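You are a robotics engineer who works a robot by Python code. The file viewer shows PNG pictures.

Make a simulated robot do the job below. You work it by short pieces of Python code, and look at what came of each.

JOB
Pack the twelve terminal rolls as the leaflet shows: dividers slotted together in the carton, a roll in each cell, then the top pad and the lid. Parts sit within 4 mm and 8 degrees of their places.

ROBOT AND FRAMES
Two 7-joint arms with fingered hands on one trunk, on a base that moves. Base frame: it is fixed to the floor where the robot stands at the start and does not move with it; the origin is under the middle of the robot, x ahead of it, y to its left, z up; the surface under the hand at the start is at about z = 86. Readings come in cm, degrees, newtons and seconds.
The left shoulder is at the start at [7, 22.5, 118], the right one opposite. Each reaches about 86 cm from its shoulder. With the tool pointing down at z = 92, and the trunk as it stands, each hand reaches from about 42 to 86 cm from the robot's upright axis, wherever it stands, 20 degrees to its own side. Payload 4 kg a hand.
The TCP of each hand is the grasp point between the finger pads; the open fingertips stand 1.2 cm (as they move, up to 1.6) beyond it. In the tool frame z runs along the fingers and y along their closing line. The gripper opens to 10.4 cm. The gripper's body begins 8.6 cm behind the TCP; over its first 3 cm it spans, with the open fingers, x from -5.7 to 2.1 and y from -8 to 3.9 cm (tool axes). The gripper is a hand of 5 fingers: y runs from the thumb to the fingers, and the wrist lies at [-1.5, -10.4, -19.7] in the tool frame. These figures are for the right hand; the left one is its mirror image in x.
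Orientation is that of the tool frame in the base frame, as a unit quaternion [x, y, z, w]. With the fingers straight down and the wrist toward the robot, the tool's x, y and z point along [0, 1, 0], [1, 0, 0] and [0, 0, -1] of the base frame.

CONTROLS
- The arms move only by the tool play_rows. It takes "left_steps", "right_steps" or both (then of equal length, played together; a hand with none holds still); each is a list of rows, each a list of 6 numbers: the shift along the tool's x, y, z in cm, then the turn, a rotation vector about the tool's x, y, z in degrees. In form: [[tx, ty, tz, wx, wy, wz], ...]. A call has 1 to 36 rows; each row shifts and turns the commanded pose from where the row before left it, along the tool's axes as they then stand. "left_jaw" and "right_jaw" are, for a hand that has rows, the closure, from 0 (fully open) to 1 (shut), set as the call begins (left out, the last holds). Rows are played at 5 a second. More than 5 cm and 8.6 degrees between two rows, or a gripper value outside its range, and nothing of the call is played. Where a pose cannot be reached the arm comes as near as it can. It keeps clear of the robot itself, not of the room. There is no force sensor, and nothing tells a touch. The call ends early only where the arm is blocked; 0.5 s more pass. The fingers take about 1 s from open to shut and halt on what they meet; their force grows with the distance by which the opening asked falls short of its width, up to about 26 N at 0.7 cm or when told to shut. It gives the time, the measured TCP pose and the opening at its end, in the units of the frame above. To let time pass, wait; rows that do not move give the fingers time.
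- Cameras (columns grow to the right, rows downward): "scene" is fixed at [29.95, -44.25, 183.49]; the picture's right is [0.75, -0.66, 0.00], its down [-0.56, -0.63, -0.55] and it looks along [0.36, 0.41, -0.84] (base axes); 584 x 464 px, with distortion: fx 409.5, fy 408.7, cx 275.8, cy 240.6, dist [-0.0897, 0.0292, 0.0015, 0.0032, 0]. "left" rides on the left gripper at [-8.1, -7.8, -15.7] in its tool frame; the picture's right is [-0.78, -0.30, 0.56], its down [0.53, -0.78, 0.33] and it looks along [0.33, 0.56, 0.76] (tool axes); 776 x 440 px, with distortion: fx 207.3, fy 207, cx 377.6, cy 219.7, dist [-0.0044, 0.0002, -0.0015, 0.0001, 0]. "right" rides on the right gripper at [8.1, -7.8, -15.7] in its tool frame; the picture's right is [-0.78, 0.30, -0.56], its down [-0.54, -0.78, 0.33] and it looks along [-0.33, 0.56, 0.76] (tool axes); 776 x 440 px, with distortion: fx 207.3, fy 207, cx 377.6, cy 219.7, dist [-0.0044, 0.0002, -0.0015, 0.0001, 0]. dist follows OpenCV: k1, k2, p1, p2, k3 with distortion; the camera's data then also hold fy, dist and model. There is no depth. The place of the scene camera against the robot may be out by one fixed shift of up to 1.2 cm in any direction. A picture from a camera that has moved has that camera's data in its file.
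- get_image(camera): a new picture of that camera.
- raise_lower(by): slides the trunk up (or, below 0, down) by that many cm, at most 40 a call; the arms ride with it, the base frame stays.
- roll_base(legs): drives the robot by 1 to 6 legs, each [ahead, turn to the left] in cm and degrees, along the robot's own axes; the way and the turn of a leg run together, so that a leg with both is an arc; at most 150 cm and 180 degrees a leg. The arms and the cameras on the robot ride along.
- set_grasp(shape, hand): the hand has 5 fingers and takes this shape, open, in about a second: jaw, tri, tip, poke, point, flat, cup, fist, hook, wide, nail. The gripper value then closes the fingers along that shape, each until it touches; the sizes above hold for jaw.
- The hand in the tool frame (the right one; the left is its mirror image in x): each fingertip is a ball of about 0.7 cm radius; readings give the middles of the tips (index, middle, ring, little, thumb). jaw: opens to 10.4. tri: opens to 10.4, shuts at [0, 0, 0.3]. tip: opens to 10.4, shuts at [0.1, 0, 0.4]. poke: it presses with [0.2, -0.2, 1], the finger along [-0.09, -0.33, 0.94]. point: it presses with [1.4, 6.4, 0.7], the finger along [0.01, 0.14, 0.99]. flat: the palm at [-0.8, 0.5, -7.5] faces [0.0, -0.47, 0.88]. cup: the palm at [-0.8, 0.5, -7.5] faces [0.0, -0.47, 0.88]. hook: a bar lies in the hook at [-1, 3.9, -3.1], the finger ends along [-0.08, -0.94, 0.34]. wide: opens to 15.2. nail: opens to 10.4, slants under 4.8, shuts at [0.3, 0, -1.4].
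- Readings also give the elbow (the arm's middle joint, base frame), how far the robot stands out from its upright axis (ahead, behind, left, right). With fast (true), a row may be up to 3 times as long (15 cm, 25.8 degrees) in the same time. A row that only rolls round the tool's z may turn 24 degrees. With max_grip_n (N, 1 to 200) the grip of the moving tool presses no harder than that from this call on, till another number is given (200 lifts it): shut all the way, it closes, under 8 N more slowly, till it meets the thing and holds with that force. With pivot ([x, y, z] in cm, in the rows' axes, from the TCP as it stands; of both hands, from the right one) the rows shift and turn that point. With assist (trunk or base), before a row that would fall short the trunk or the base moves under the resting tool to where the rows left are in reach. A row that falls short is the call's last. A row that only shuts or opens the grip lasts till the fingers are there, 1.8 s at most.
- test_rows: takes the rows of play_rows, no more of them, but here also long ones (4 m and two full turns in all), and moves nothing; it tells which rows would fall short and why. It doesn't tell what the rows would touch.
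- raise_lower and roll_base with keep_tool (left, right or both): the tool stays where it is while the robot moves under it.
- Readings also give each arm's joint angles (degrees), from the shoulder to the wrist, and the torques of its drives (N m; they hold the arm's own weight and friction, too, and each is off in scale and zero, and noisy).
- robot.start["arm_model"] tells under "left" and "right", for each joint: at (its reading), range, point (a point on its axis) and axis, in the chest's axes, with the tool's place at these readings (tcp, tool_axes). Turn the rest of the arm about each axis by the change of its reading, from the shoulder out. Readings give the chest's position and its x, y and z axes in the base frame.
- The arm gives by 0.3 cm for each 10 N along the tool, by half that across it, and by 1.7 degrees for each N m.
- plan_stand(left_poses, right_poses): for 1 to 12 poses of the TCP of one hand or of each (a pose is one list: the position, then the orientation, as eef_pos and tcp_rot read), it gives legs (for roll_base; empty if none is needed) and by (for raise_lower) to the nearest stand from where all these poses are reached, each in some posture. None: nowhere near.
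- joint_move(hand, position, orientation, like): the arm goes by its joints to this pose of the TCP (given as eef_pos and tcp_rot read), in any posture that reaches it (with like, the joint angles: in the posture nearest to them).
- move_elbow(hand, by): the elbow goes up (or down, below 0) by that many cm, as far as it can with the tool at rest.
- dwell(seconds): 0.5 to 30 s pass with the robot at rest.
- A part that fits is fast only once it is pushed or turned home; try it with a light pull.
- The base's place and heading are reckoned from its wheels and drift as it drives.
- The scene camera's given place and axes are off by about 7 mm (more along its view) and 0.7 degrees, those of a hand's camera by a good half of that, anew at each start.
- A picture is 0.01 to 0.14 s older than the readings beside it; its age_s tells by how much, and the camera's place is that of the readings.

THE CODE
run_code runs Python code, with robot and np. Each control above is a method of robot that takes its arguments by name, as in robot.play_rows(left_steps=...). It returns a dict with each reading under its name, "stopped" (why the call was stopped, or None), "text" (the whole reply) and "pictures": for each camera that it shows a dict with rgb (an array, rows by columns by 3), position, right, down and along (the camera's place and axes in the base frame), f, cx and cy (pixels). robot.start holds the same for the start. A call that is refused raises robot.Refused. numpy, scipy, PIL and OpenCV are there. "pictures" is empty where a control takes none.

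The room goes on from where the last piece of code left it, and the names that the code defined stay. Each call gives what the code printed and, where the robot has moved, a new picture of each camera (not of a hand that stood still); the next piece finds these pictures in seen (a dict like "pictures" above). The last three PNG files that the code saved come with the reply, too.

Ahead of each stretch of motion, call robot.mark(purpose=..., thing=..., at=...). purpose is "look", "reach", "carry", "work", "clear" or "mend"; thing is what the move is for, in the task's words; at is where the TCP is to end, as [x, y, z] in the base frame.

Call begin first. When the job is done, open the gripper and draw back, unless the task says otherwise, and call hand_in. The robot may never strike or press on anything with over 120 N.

Request:
begin()

```text
The code runs in /workdir/runs/start0.
t: 0.0
left_eef_pos: [53.87, 28.68, 118.16]
left_tcp_rot: [0.707, 0.707, 0.0, 0.0]
left_gripper_width: 10.38
left_shape: jaw
left_fingertips: [[-0.62, 5.77, 0.31], [1.07, 5.96, 0.38], [2.82, 6.0, 0.0], [4.25, 5.65, -1.88], [-0.01, -5.95, 0.2]]
left_joint angles: [75.3, 43.7, -28.1, 104.6, 58.3, -115.2, 33.9]
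left_joint torques: [13.16, 2.15, 4.37, 1.14, -0.43, 0.78, 0.02]
left_elbow: [31.35, 44.4, 113.52]
right_eef_pos: [56.42, -25.97, 120.03]
right_tcp_rot: [0.707, 0.707, 0.0, 0.0]
right_gripper_width: 10.34
right_shape: jaw
right_fingertips: [[0.64, 5.82, 0.34], [-1.06, 5.92, 0.43], [-2.79, 5.96, -0.04], [-4.2, 5.77, -1.9], [0.01, -5.92, 0.22]]
right_joint angles: [93.4, 48.5, -54.1, 98.3, -110.3, 101.8, -139.3]
right_joint torques: [15.88, -1.8, 5.73, -0.42, -0.53, -0.67, -0.04]
right_elbow: [29.81, -45.93, 120.38]
trunk travel left (down, up): [-67.5, 26.5]
robot x, y, heading: [0.09, -0.06, -0.0]
stands out: [64.1, 27.0, 52.7, 54.1]
chest position: [0.02, 0.02, 118.02]
chest axes: [[1.0, 0.0, -0.0002], [0.0, 1.0, 0.0], [0.0002, 0.0, 1.0]]
at 0 s; pictures: scene, right, left
```

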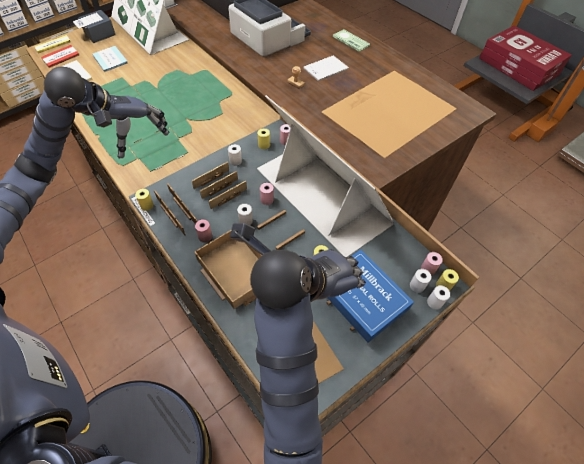

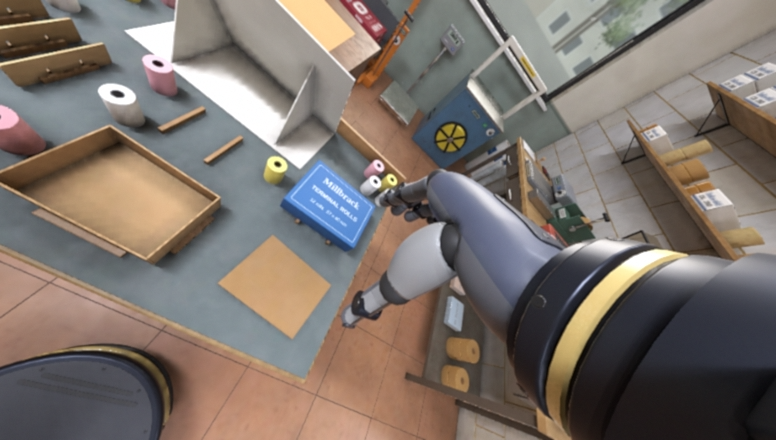

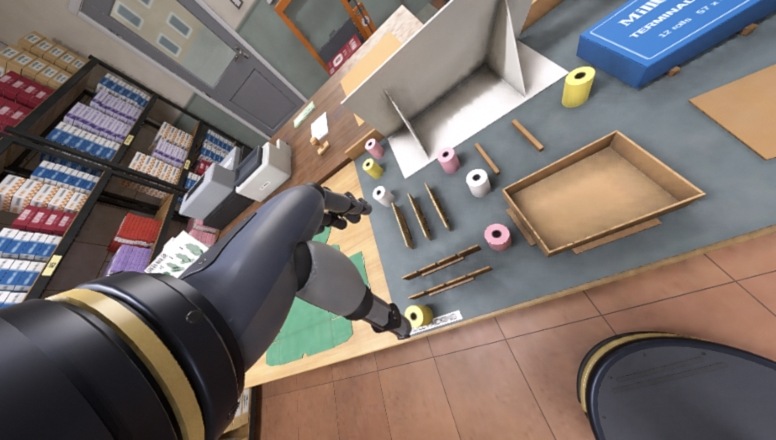

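```python
import numpy as np, cv2, os
from PIL import Image
print(os.getcwd())
S=robot.start
print(S.keys())
for k,v in S['pictures'].items():
    print(k,{a:(b if a!='rgb' else b.shape) for a,b in v.items()})
print(S['arm_model'])
def save(img,name,crop=None,s=1):
    a=img
    if crop: a=a[crop[1]:crop[3],crop[0]:crop[2]]
    a=cv2.resize(a,None,fx=s,fy=s,interpolation=cv2.INTER_CUBIC)
    Image.fromarray(a).save(name)
P0=S['pictures']
save(P0['scene']['rgb'],'a.png',(110,90,490,420),4)
save(P0['left']['rgb'],'b.png',(330,0,776,350),3)
save(P0['right']['rgb'],'c.png',(0,0,420,400),3)
```

```text
/workdir/runs/start0
dict_keys(['stopped', 'text', 't', 'left_eef_pos', 'left_tcp_rot', 'left_gripper_width', 'left_shape', 'left_fingertips', 'left_joint angles', 'left_joint torques', 'left_elbow', 'right_eef_pos', 'right_tcp_rot', 'right_gripper_width', 'right_shape', 'right_fingertips', 'right_joint angles', 'right_joint torques', 'right_elbow', 'trunk travel left (down, up)', 'robot x, y, heading', 'stands out', 'chest position', 'chest axes', 'pictures', 'arm_model'])
scene {'position': array([ 29.95, -44.25, 183.49]), 'right': array([ 0.7485, -0.6631,  0.    ]), 'down': array([-0.5556, -0.6271, -0.5459]), 'along': array([ 0.362 ,  0.4086, -0.8378]), 'f': 409.5, 'cx': 275.8, 'cy': 240.6, 'fy': 408.7, 'dist': array([-0.0897,  0.0292,  0.0015,  0.0032,  0.    ]), 'model': 'radial', 'age_s': 0.03, 'rgb': (464, 584, 3)}
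right {'position': array([ 48.51, -18.04, 135.74]), 'right': array([ 0.296 , -0.7761,  0.5568]), 'down': array([-0.7769, -0.5348, -0.3324]), 'along': array([ 0.5556, -0.3342, -0.7613]), 'f': 207.3, 'cx': 377.6, 'cy': 219.7, 'fy': 207.0, 'dist': array([-0.0044,  0.0002, -0.0015,  0.0001,  0.    ]), 'model': 'radial', 'age_s': 0.035, 'rgb': (440, 776, 3)}
left {'position': array([ 46.14,  20.49, 134.07]), 'right': array([-0.2958, -0.7765, -0.5564]), 'down': array([-0.777 ,  0.5343, -0.3327]), 'along': array([ 0.5557,  0.3339, -0.7614]), 'f': 207.3, 'cx': 377.6, 'cy': 219.7, 'fy': 207.0, 'dist': array([-0.0044,  0.0002, -0.0015,  0.0001,  0.    ]), 'model': 'radial', 'age_s': 0.027, 'rgb': (440, 776, 3)}
{'left': {'at': [75.26, 43.66, -28.1, 104.62, 58.25, -115.17, 33.86], 'range': [[-66.0, 170.0], [-23.0, 147.0], [-147.0, 147.0], [2.0, 144.0], [-164.0, 164.0], [-115.0, 115.0], [-172.0, 172.0]], 'point': [[6.98, 15.5, 0.01], [6.98, 22.5, 0.01], [13.9, 29.33, -1.81], [31.14, 44.6, -4.52], [36.19, 40.76, 3.37], [43.46, 30.14, 20.06], [46.76, 30.14, 15.67]], 'axis': [[0.0, -1.0, 0.0], [0.2542, 0.0, 0.9671], [-0.6997, -0.6904, 0.1839], [0.4692, -0.6381, -0.6104], [-0.3447, 0.504, -0.7919], [-0.4445, -0.8307, -0.3352], [-0.6017, -0.0004, 0.7987]], 'slides': [False, False, False, False, False, False, False], 'tcp': [53.9, 28.65, 0.34], 'tool_axes': [[-0.0006, 1.0, 0.0], [1.0, 0.0006, -0.0001], [-0.0001, 0.0, -1.0]]}, 'right': {'at': [93.4, 48.51, -54.1, 98.25, -110.34, 101.75, -139.28], 'range': [[-66.0, 170.0], [-23.0, 147.0], [-147.0, 147.0], [2.0, 144.0], [-164.0, 164.0], [-115.0, 115.0], [-172.0, 172.0]], 'point': [[6.98, -15.5, 0.01], [6.98, -22.5, 0.01], [13.52, -29.92, 0.4], [29.94, -46.15, 2.55], [36.08, -41.14, 8.85], [45.98, -27.68, 21.7], [49.29, -27.67, 17.31]], 'axis':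 [[0.0, -1.0, 0.0], [0.0596, 0.0, -0.9982], [0.6614, -0.749, 0.0395], [-0.4867, -0.3885, 0.7825], [0.4699, 0.6386, 0.6094], [-0.5214, 0.7579, -0.3922], [0.6016, 0.0005, -0.7988]], 'slides': [False, False, False, False, False, False, False], 'tcp': [56.42, -26.16, 1.97], 'tool_axes': [[-0.0004, 1.0, 0.0004], [1.0, 0.0004, -0.0002], [-0.0002, 0.0004, -1.0]]}}
at 0 s; pictures: a.png, b.png, c.png
```

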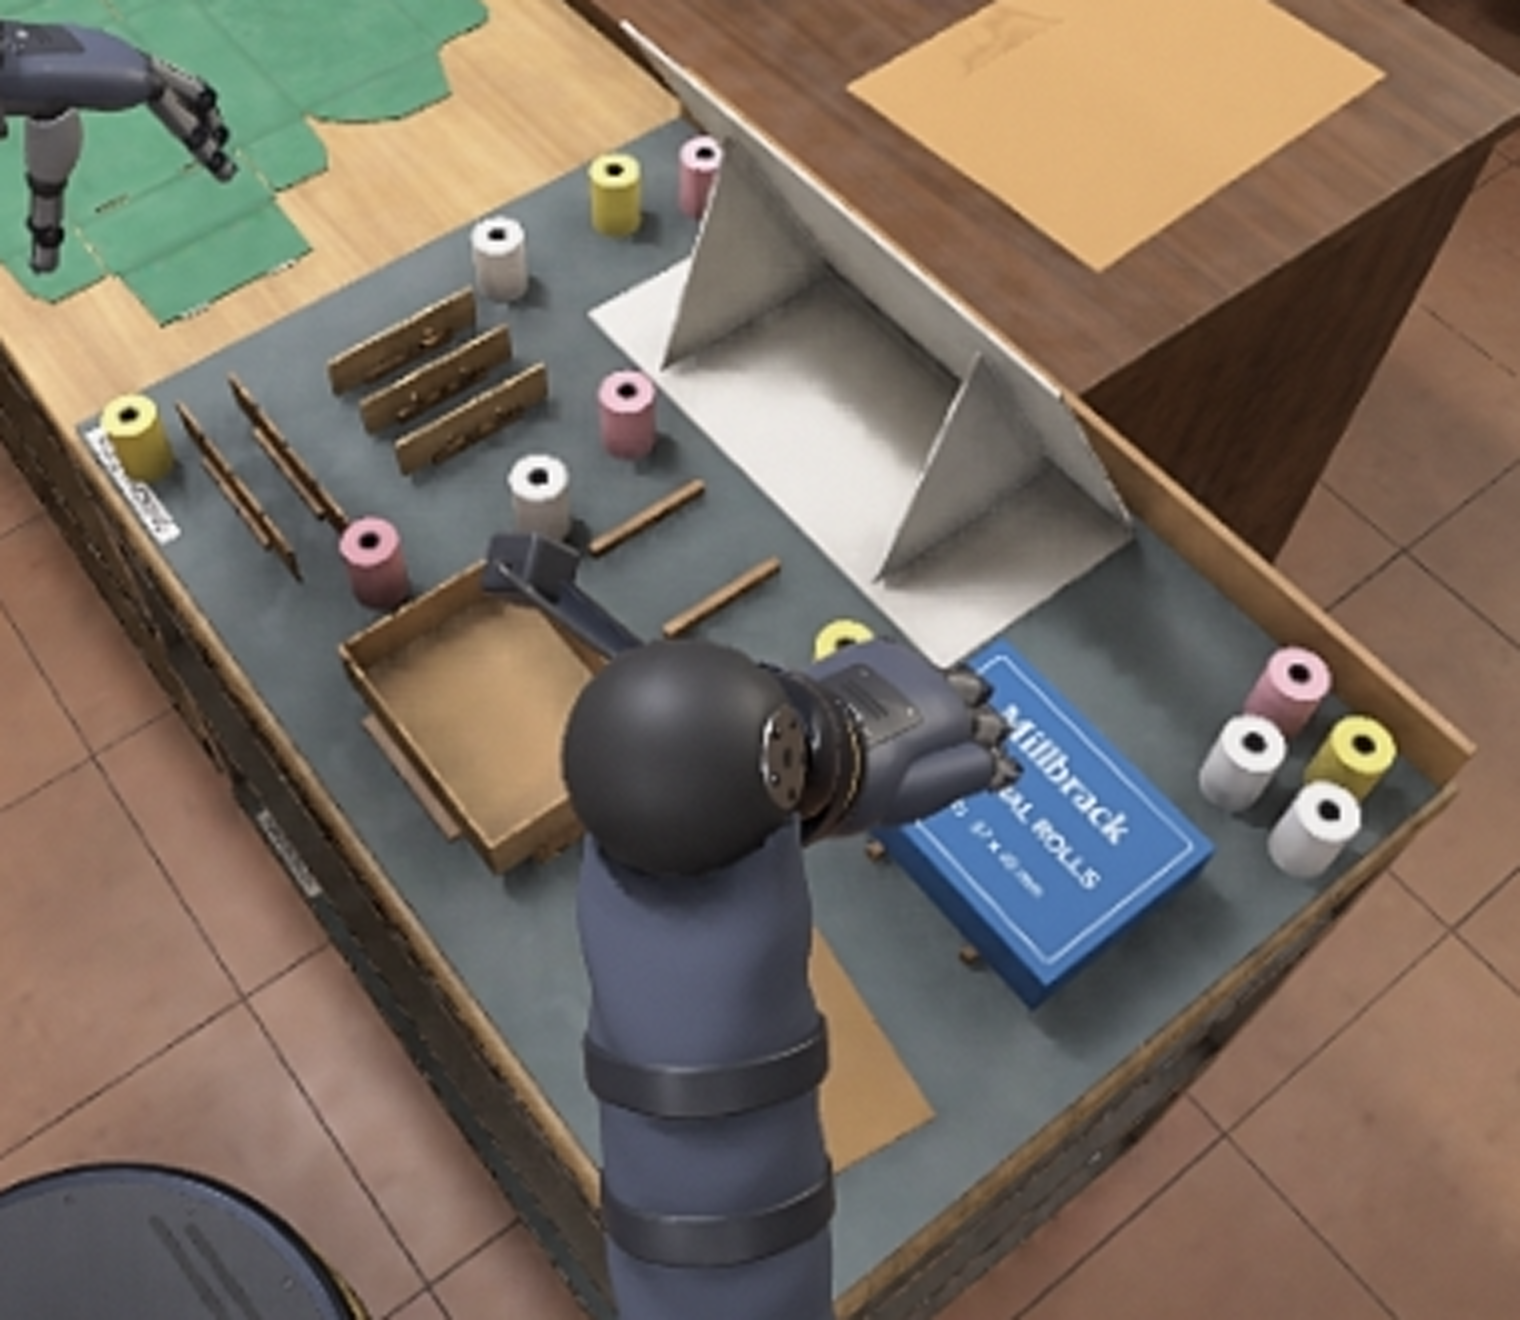

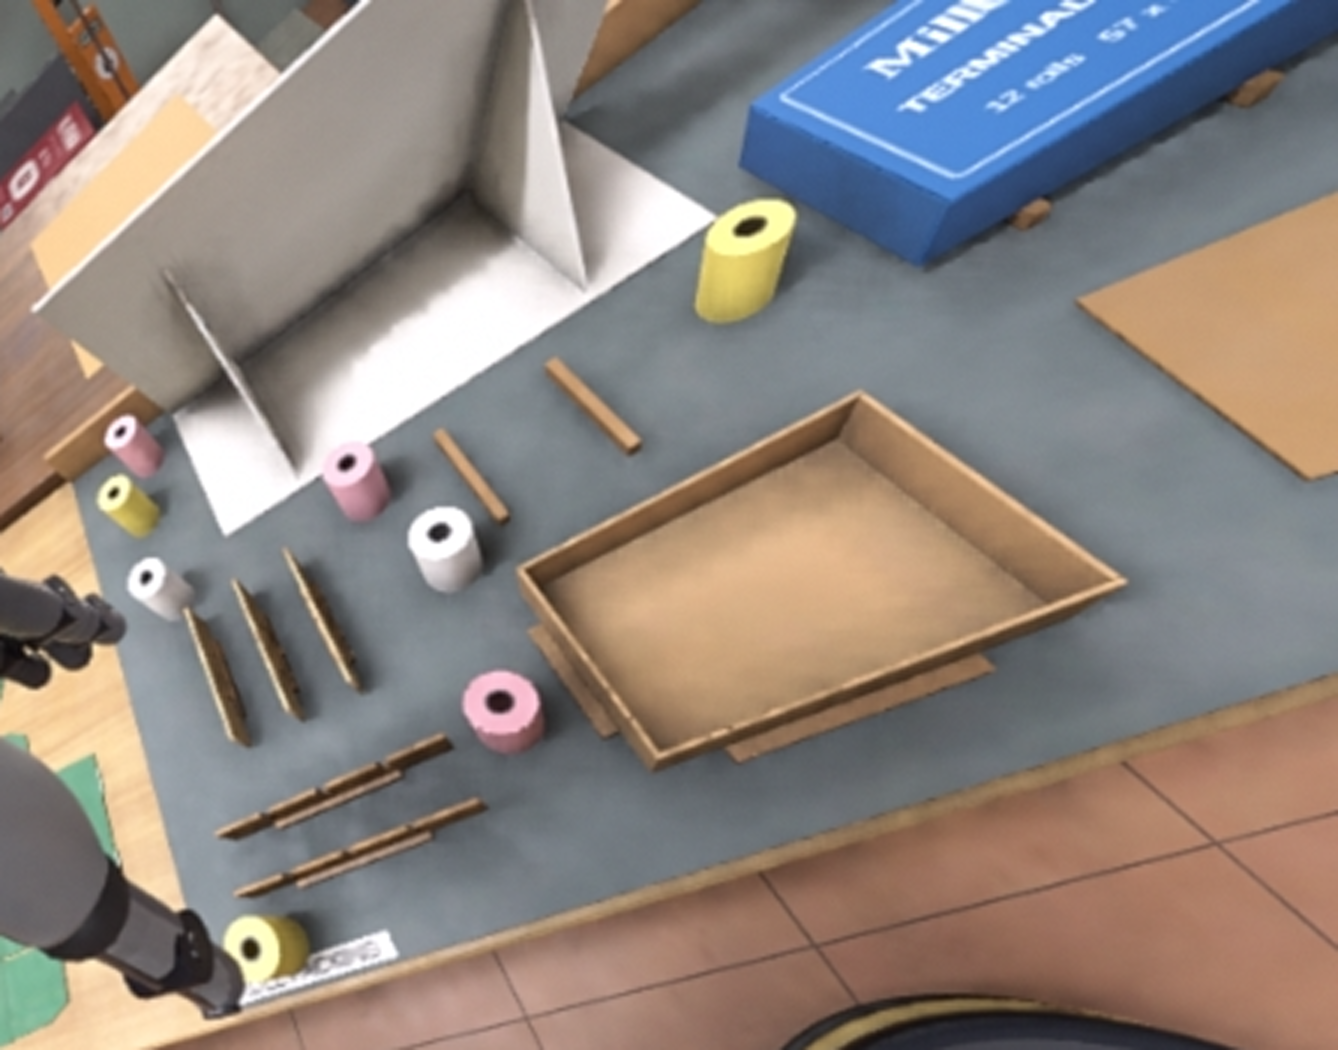

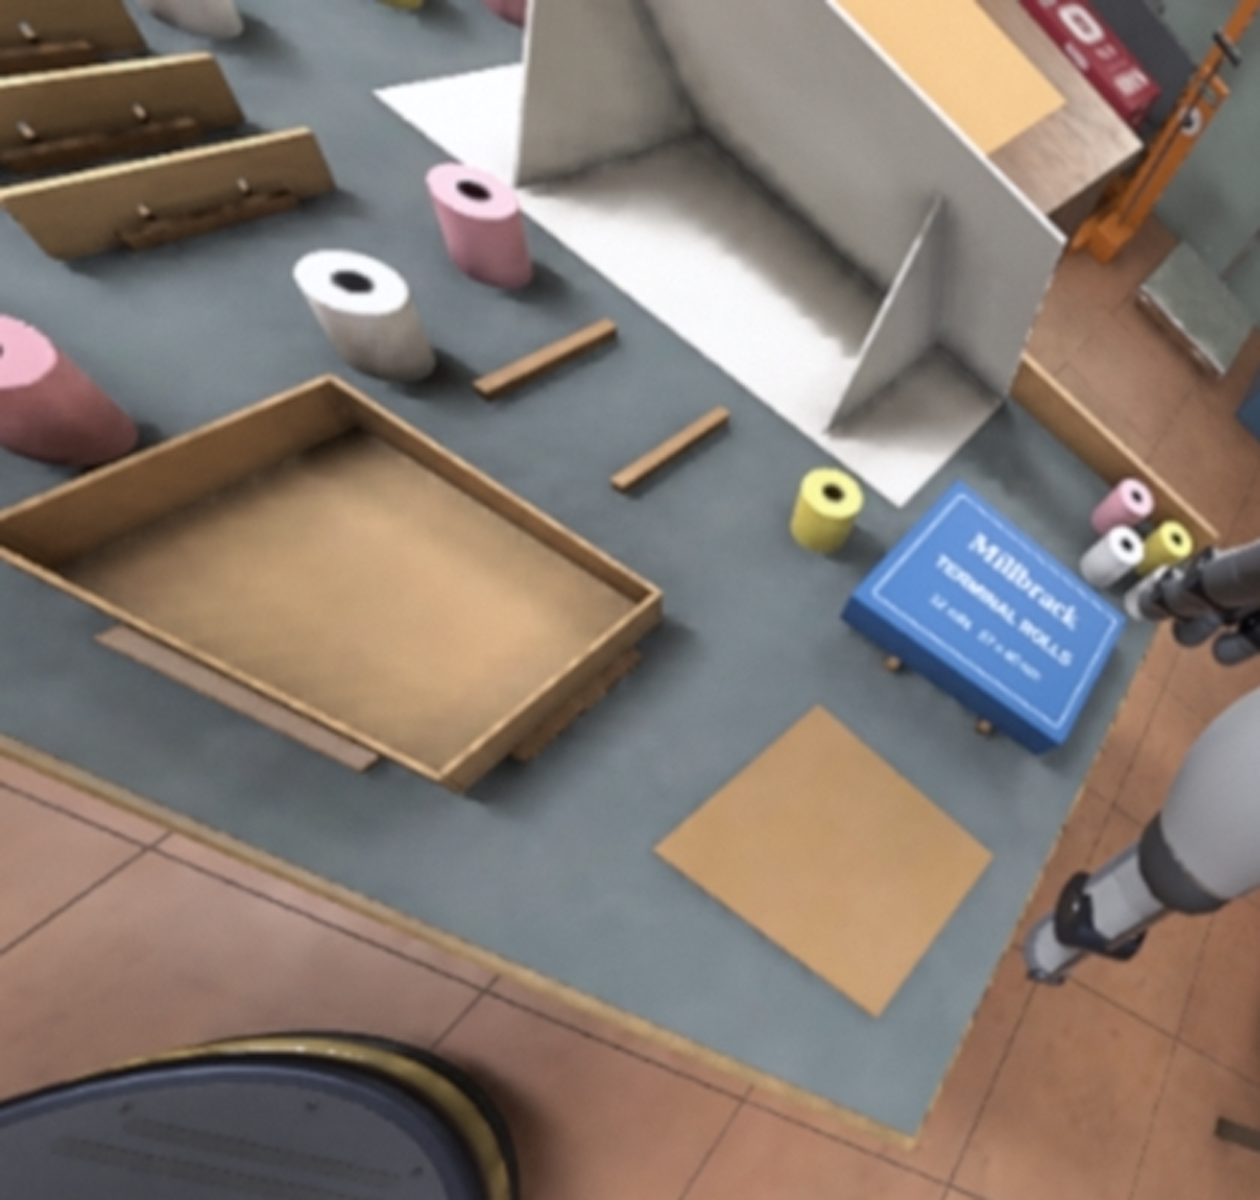

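```python
save(P0['scene']['rgb'],'a.png',(0,0,300,200),5)
save(P0['left']['rgb'],'b.png',(100,60,420,400),4)
save(P0['right']['rgb'],'c.png',(330,0,776,400),3)
```

```text
at 0 s; pictures: a.png, b.png, c.png
```

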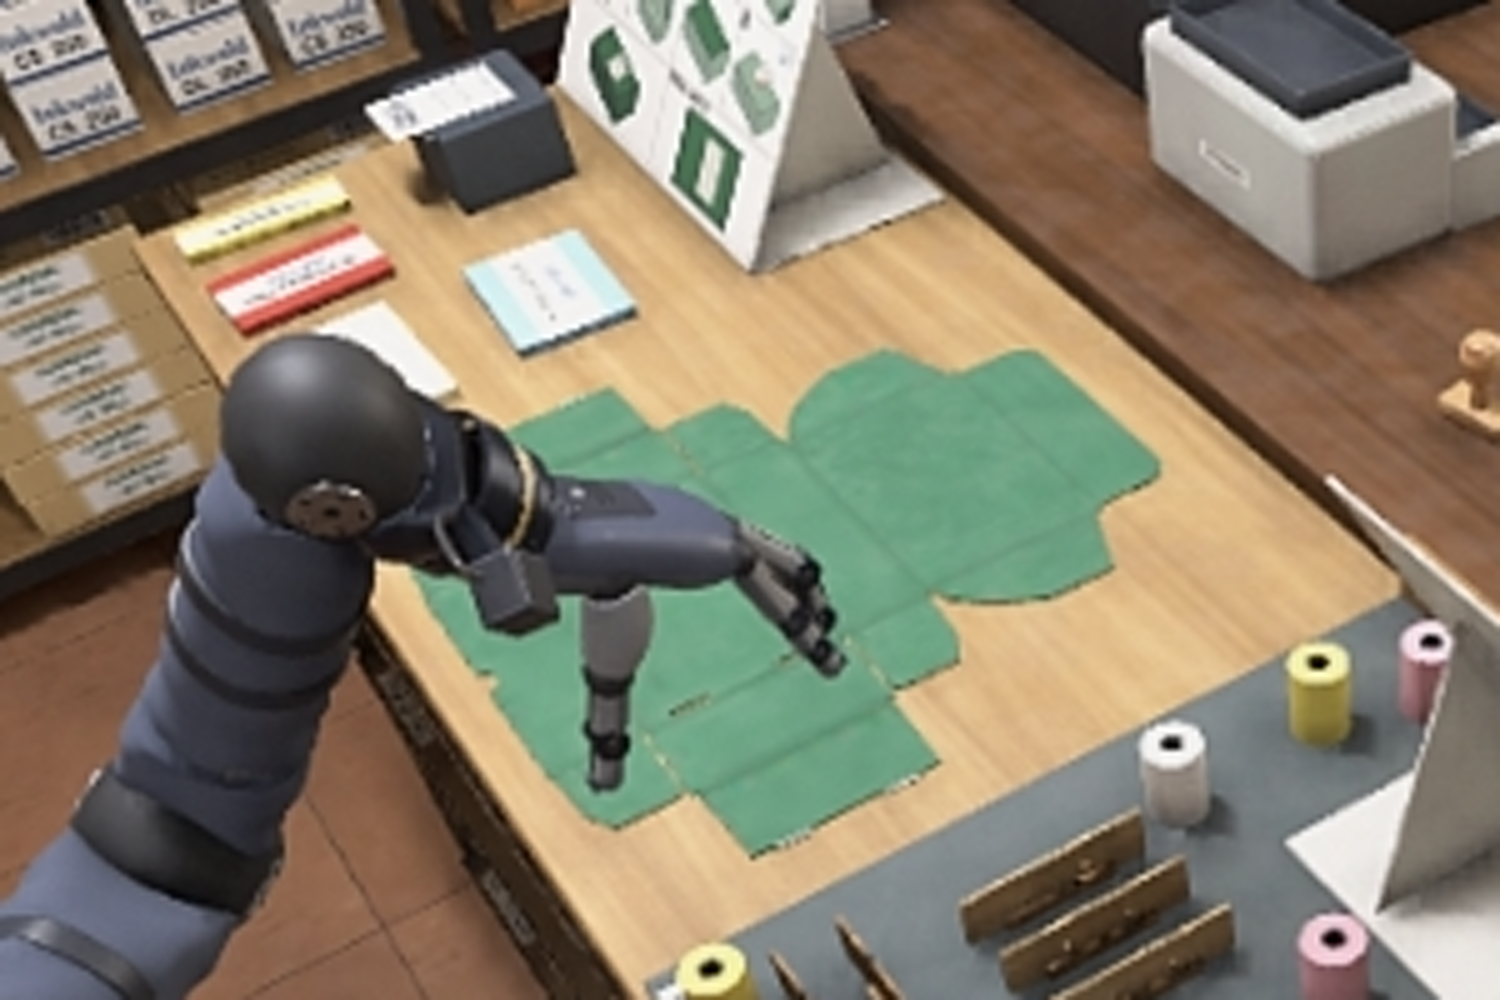

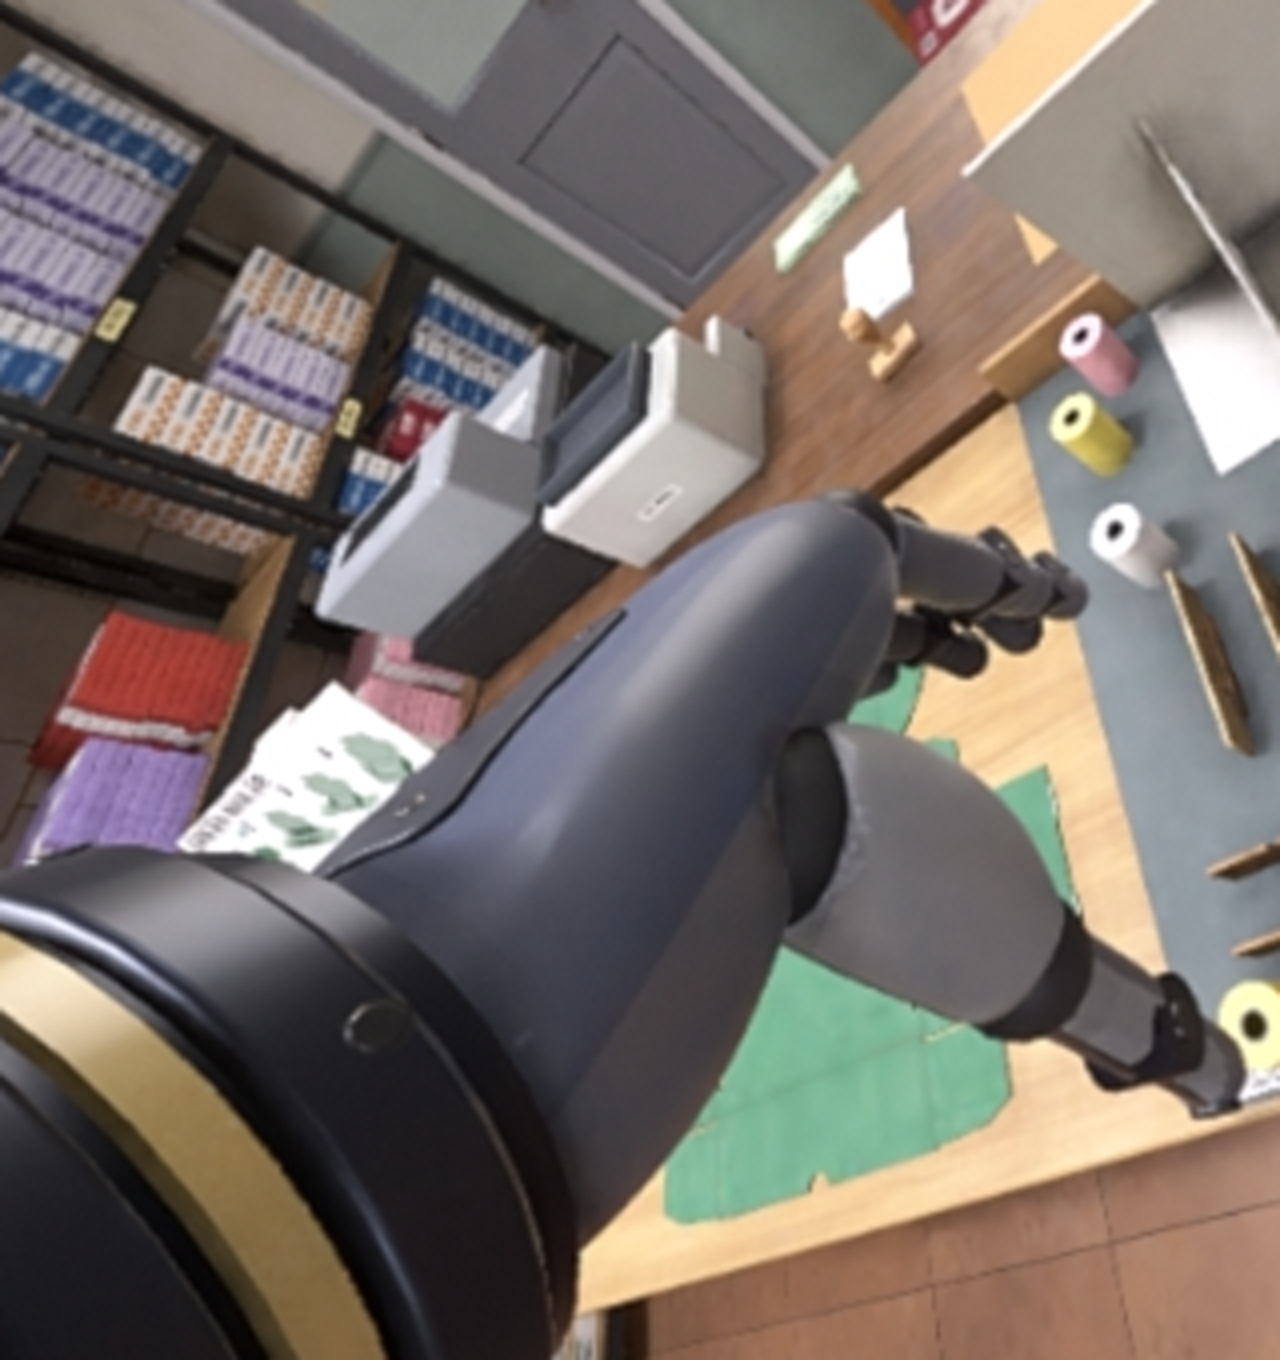

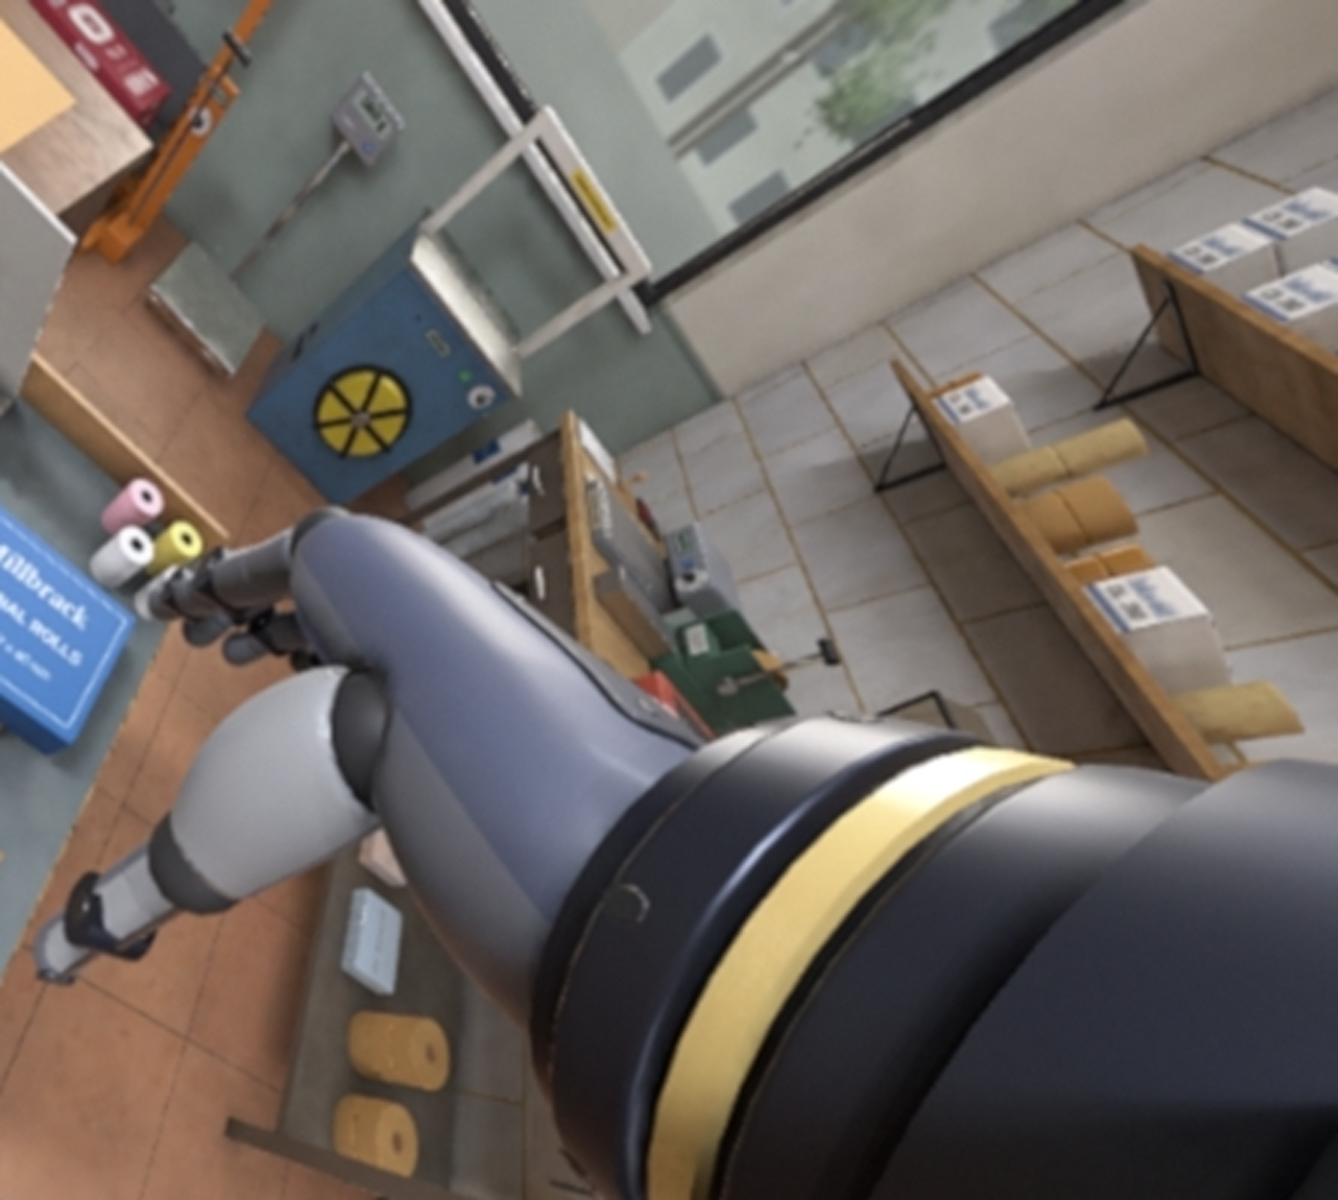

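```python
from scipy.spatial.transform import Rotation as Rot
from scipy.optimize import least_squares
def Kof(c): return np.array([[c['f'],0,c['cx']],[0,c['fy'],c['cy']],[0,0,1.]])
def Rof(c):
    R=np.array([c['right'],c['down'],c['along']],float)
    U,_,V=np.linalg.svd(R); return U@V
def proj(c,P):
    P=np.atleast_2d(np.array(P,float))
    q=(P-c['position'])@Rof(c).T
    x=q[:,0]/q[:,2]; y=q[:,1]/q[:,2]
    k1,k2,p1,p2,k3=c['dist']
    r2=x*x+y*y; d=1+k1*r2+k2*r2*r2+k3*r2**3
    xd=x*d+2*p1*x*y+p2*(r2+2*x*x); yd=y*d+p1*(r2+2*y*y)+2*p2*x*y
    return np.stack([xd*c['f']+c['cx'],yd*c['fy']+c['cy']],1)
def ray(c,uv):
    p=cv2.undistortPointsIter(np.array(uv,float).reshape(-1,1,2),Kof(c),np.array(c['dist'],float),None,None,(3,50,1e-9)).reshape(-1,2)
    d=np.c_[p,np.ones(len(p))]@Rof(c)
    return d/np.linalg.norm(d,axis=1,keepdims=True)
def onz(c,uv,z):
    d=ray(c,uv); t=(z-c['position'][2])/d[:,2]
    return c['position']+d*t[:,None]
def tri(obs):
    A=np.zeros((3,3));b=np.zeros(3)
    for c,uv in obs:
        d=ray(c,uv)[0]; M=np.eye(3)-np.outer(d,d); A+=M;b+=M@c['position']
    p=np.linalg.solve(A,b)
    return p,[np.round(proj(c,p)[0]-uv,1) for c,uv in obs]
def uz(uv,crop,s): return ((uv[0]+.5)/s-.5+crop[0],(uv[1]+.5)/s-.5+crop[1])
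sc,L0,R0=P0['scene'],P0['left'],P0['right']
a=lambda u,v:uz((u,v),(110,90),4); b=lambda u,v:uz((u,v),(330,0),3); c=lambda u,v:uz((u,v),(0,0),3)
np.set_printoptions(precision=2,suppress=True,linewidth=160)
pts={'white1':[(sc,a(539,477)),(L0,b(440,531)),(R0,c(352,281))],
'pink2':[(sc,a(627,390)),(L0,b(346,463)),(R0,c(473,190))],
'pink1':[(sc,a(369,541)),(L0,b(500,703))],
'yel_mid':[(L0,b(750,227)),(R0,c(833,493))],
'yel_near':[(sc,a(128,415)),(L0,b(250,949))],
'whiteL':[(sc,a(498,235)),(L0,b(146,578))],
'yelL':[(sc,a(614,170)),(L0,b(112,493))],
'pinkL':[(sc,a(704,153)),(L0,b(120,433))],
'pinkR':[(sc,a(1298,673)),(R0,c(1133,497))],
'yelR':[(sc,a(1363,744)),(R0,c(1176,540))],
'whiteR':[(sc,a(1254,743)),(R0,c(1127,546))],
'cart_FL':[(L0,b(520,571)),(R0,c(329,376))],
'cart_FR':[(L0,b(861,393)),(R0,c(661,594))],
'cart_NR':[(sc,a(490,855)),(L0,b(1126,581)),(R0,c(445,780))],
'cart_NL':[(sc,a(341,651)),(L0,b(655,762))],
'stand_baseL':[(sc,a(589,315)),(L0,b(226,534)),(R0,c(375,94))],
'stand_baseR':[(L0,b(716,217)),(R0,c(901,505))],
'stand_topL':[(sc,a(624,22)),(L0,b(35,309))],
'stand_topR':[(sc,a(1062,396)),(R0,c(1064,239))],
'stand_botR':[(sc,a(1134,535)),(R0,c(1005,402)),(L0,b(567,121))],
'pad_FL':[(L0,b(1078,301)),(R0,c(819,705))],
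'pad_NL':[(L0,b(1310,477)),(R0,c(655,851))],
'pad_FR':[(sc,a(935,1113)),(R0,c(993,856))],
'lid_FL':[(sc,a(1003,641)),(L0,b(752,104)),(R0,c(958,481))],
'lid_NL':[(L0,b(950,203)),(R0,c(851,597))],
'lid_NR':[(sc,a(1047,985)),(R0,c(1061,742))],
}
for k,o in pts.items(): print(k,*tri(o))
```

```text
white1 [70.14 14.13 93.37] [array([ 0.5, -3.2]), array([1.9, 1.2]), array([1.6, 3.5])]
pink2 [79.86 16.03 93.43] [array([ 0.4, -3. ]), array([1.9, 0.9]), array([0.7, 2.6])]
pink1 [58.18 17.68 92.2 ] [array([ 1.4, -1.3]), array([1.8, 2.5])]
yel_mid [76.58 -9.69 93.44] [array([0.5, 0.5]), array([ 0.3, -0.5])]
yel_near [51.76 39.81 90.84] [array([ 1.4, -0.7]), array([0.6, 2.4])]
whiteL [82.77 34.9  93.06] [array([ 0.4, -2.2]), array([2.2, 1.2])]
yelL [94.15 34.37 93.5 ] [array([ 0.1, -2.6]), array([2.6, 1.1])]
pinkL [100.87  31.02  93.45] [array([ 0.1, -2.4]), array([2.3, 1. ])]
pinkR [ 97.67 -30.83  91.59] [array([ 0.1, -1.6]), array([-0.1,  1.4])]
yelR [ 96.22 -36.98  91.96] [array([ 0.3, -1.5]), array([-0.1,  1.2])]
whiteR [ 90.86 -32.21  92.18] [array([ 0.3, -1.6]), array([-0.2,  1.4])]
cart_FL [65.61 12.01 92.2 ] [array([-0.1, -0.1]), array([-0.2,  0.2])]
cart_FR [64.31 -6.06 91.89] [array([0.4, 0.4]), array([ 0.3, -0.4])]
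cart_NR [50.5  -5.35 90.9 ] [array([ 1.6, -3.3]), array([2.2, 3.8]), array([2.1, 3.3])]
cart_NL [52.03 13.   89.9 ] [array([ 1.4, -0.9]), array([1.6, 2.5])]
stand_baseL [85.5  27.41 88.45] [array([ 0.2, -3.2]), array([2.1, 0.9]), array([0.8, 2.5])]
stand_baseR [ 82.91 -13.21  88.25] [array([0.5, 0.6]), array([ 0.3, -0.6])]
stand_topL [ 89.39  27.18 113.92] [array([-0.3, -1.9]), array([2.5, 0.8])]
stand_topR [ 85.71 -14.29 114.24] [array([-0.7, -1.7]), array([0.9, 2.8])]
stand_botR [101.16 -15.12  87.94] [array([ 0.3, -2.3]), array([0.3, 0.9]), array([1.4, 1.1])]
pad_FL [ 64.25 -17.12  87.94] [array([0.7, 0.4]), array([ 0.3, -0.5])]
pad_NL [ 51.9  -14.32  87.89] [array([2.1, 0.9]), array([ 0.7, -1.1])]
pad_FR [ 60.44 -34.45  85.77] [array([ 1. , -0.7]), array([-0.7,  1. ])]
lid_FL [ 84.54 -16.3   92.9 ] [array([ 0.7, -3.2]), array([2.3, 2.2]), array([0.7, 1.2])]
lid_NL [ 70.42 -14.84  93.12] [array([0.9, 0.8]), array([ 0.4, -0.8])]
lid_NR [ 69.37 -34.07  91.24] [array([ 1.2, -1.6]), array([-0.8,  1.8])]
at 0 s; pictures: none, as the robot has not moved
```

```python
print({k:S[k] for k in ['left_eef_pos','left_tcp_rot','right_eef_pos','right_tcp_rot','robot x, y, heading','chest position','left_joint angles']})
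def hole(cam,uv,r=None,dbg=False):
    # dark blob centroid near uv
    im=cam['rgb'].astype(float); g=im.max(2)
    s=8; R=r or 8
    x0,y0=int(round(uv[0]))-R,int(round(uv[1]))-R
    M=np.array([[1/s,0,x0],[0,1/s,y0]],float)
    p=cv2.warpAffine(g,M,(2*R*s+1,2*R*s+1),flags=cv2.INTER_CUBIC|cv2.WARP_INVERSE_MAP,borderMode=cv2.BORDER_REPLICATE)
    cx,cy=int((uv[0]-x0)*s),int((uv[1]-y0)*s)
    w=p[max(cy-12,0):cy+13,max(cx-12,0):cx+13]; j=np.unravel_index(w.argmin(),w.shape); cy,cx=max(cy-12,0)+j[0],max(cx-12,0)+j[1]
    lo=p[cy,cx]; hi=np.percentile(p,93)
    m=(p<(lo+hi)/2).astype(np.uint8)
    n,lab=cv2.connectedComponents(m); mm=lab==lab[cy,cx]
    ys,xs=np.nonzero(mm)
    return np.array([x0+xs.mean()/s,y0+ys.mean()/s]),mm.sum()/s/s
rolls0=['white1','pink2','pink1','yel_mid','yel_near','whiteL','yelL','pinkL','pinkR','yelR','whiteR']
for k in rolls0:
    o=[]
    for cam,uv in pts[k]:
        h,ar=hole(cam,uv,10); print(k,np.round(uv,1),h,round(ar,1)); o.append((cam,h))
    pts[k]=o
print(hole(sc,a(1329,810)))
save(sc['rgb'],'a.png',(120,140,280,260),9)
save(L0['rgb'],'b.png',(380,170,520,330),8)
save(R0['rgb'],'c.png',(0,0,130,100),10)
```

```text
{'left_eef_pos': [53.87, 28.68, 118.16], 'left_tcp_rot': [0.707, 0.707, 0.0, 0.0], 'right_eef_pos': [56.42, -25.97, 120.03], 'right_tcp_rot': [0.707, 0.707, 0.0, 0.0], 'robot x, y, heading': [0.09, -0.06, -0.0], 'chest position': [0.02, 0.02, 118.02], 'left_joint angles': [75.3, 43.7, -28.1, 104.6, 58.3, -115.2, 33.9]}
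white1 [244.4 208.9] [244.14 208.78] 15.1
white1 [476.3 176.7] [475.92 177.  ] 33.2
white1 [117.   93.3] [117.05  93.53] 69.8
pink2 [266.4 187.1] [266.29 187.23] 12.4
pink2 [445. 154.] [445.11 153.9 ] 20.2
pink2 [157.3  63. ] [157.34  63.13] 45.6
pink1 [201.9 224.9] [201.8  224.74] 14.9
pink1 [496.3 234. ] [496.13 233.51] 55.5
yel_mid [579.7  75.3] [579.5   75.14] 48.0
yel_mid [277.3 164. ] [277.22 163.8 ] 26.0
yel_near [141.6 193.4] [141.64 193.29] 11.3
yel_near [413. 316.] [413.06 315.95] 33.8
whiteL [234.1 148.4] [233.81 148.2 ] 8.6
whiteL [378.3 192.3] [378.23 192.  ] 10.9
yelL [263.1 132.1] [263.12 132.03] 8.7
yelL [367. 164.] [367.44 163.89] 8.0
pinkL [285.6 127.9] [285.76 127.85] 8.2
pinkL [369.7 144. ] [369.7  143.52] 7.2
pinkR [434.1 257.9] [434.34 257.9 ] 18.2
pinkR [377.3 165.3] [378.44 165.02] 7.5
yelR [450.4 275.6] [450.47 275.66] 19.6
yelR [391.7 179.7] [391.76 179.2 ] 7.1
whiteR [423.1 275.4] [423.12 275.24] 21.7
whiteR [375.3 181.7] [375.16 181.11] 9.2
(array([441.78, 292.25]), np.float64(21.53125))
at 0 s; pictures: a.png, b.png, c.png
```

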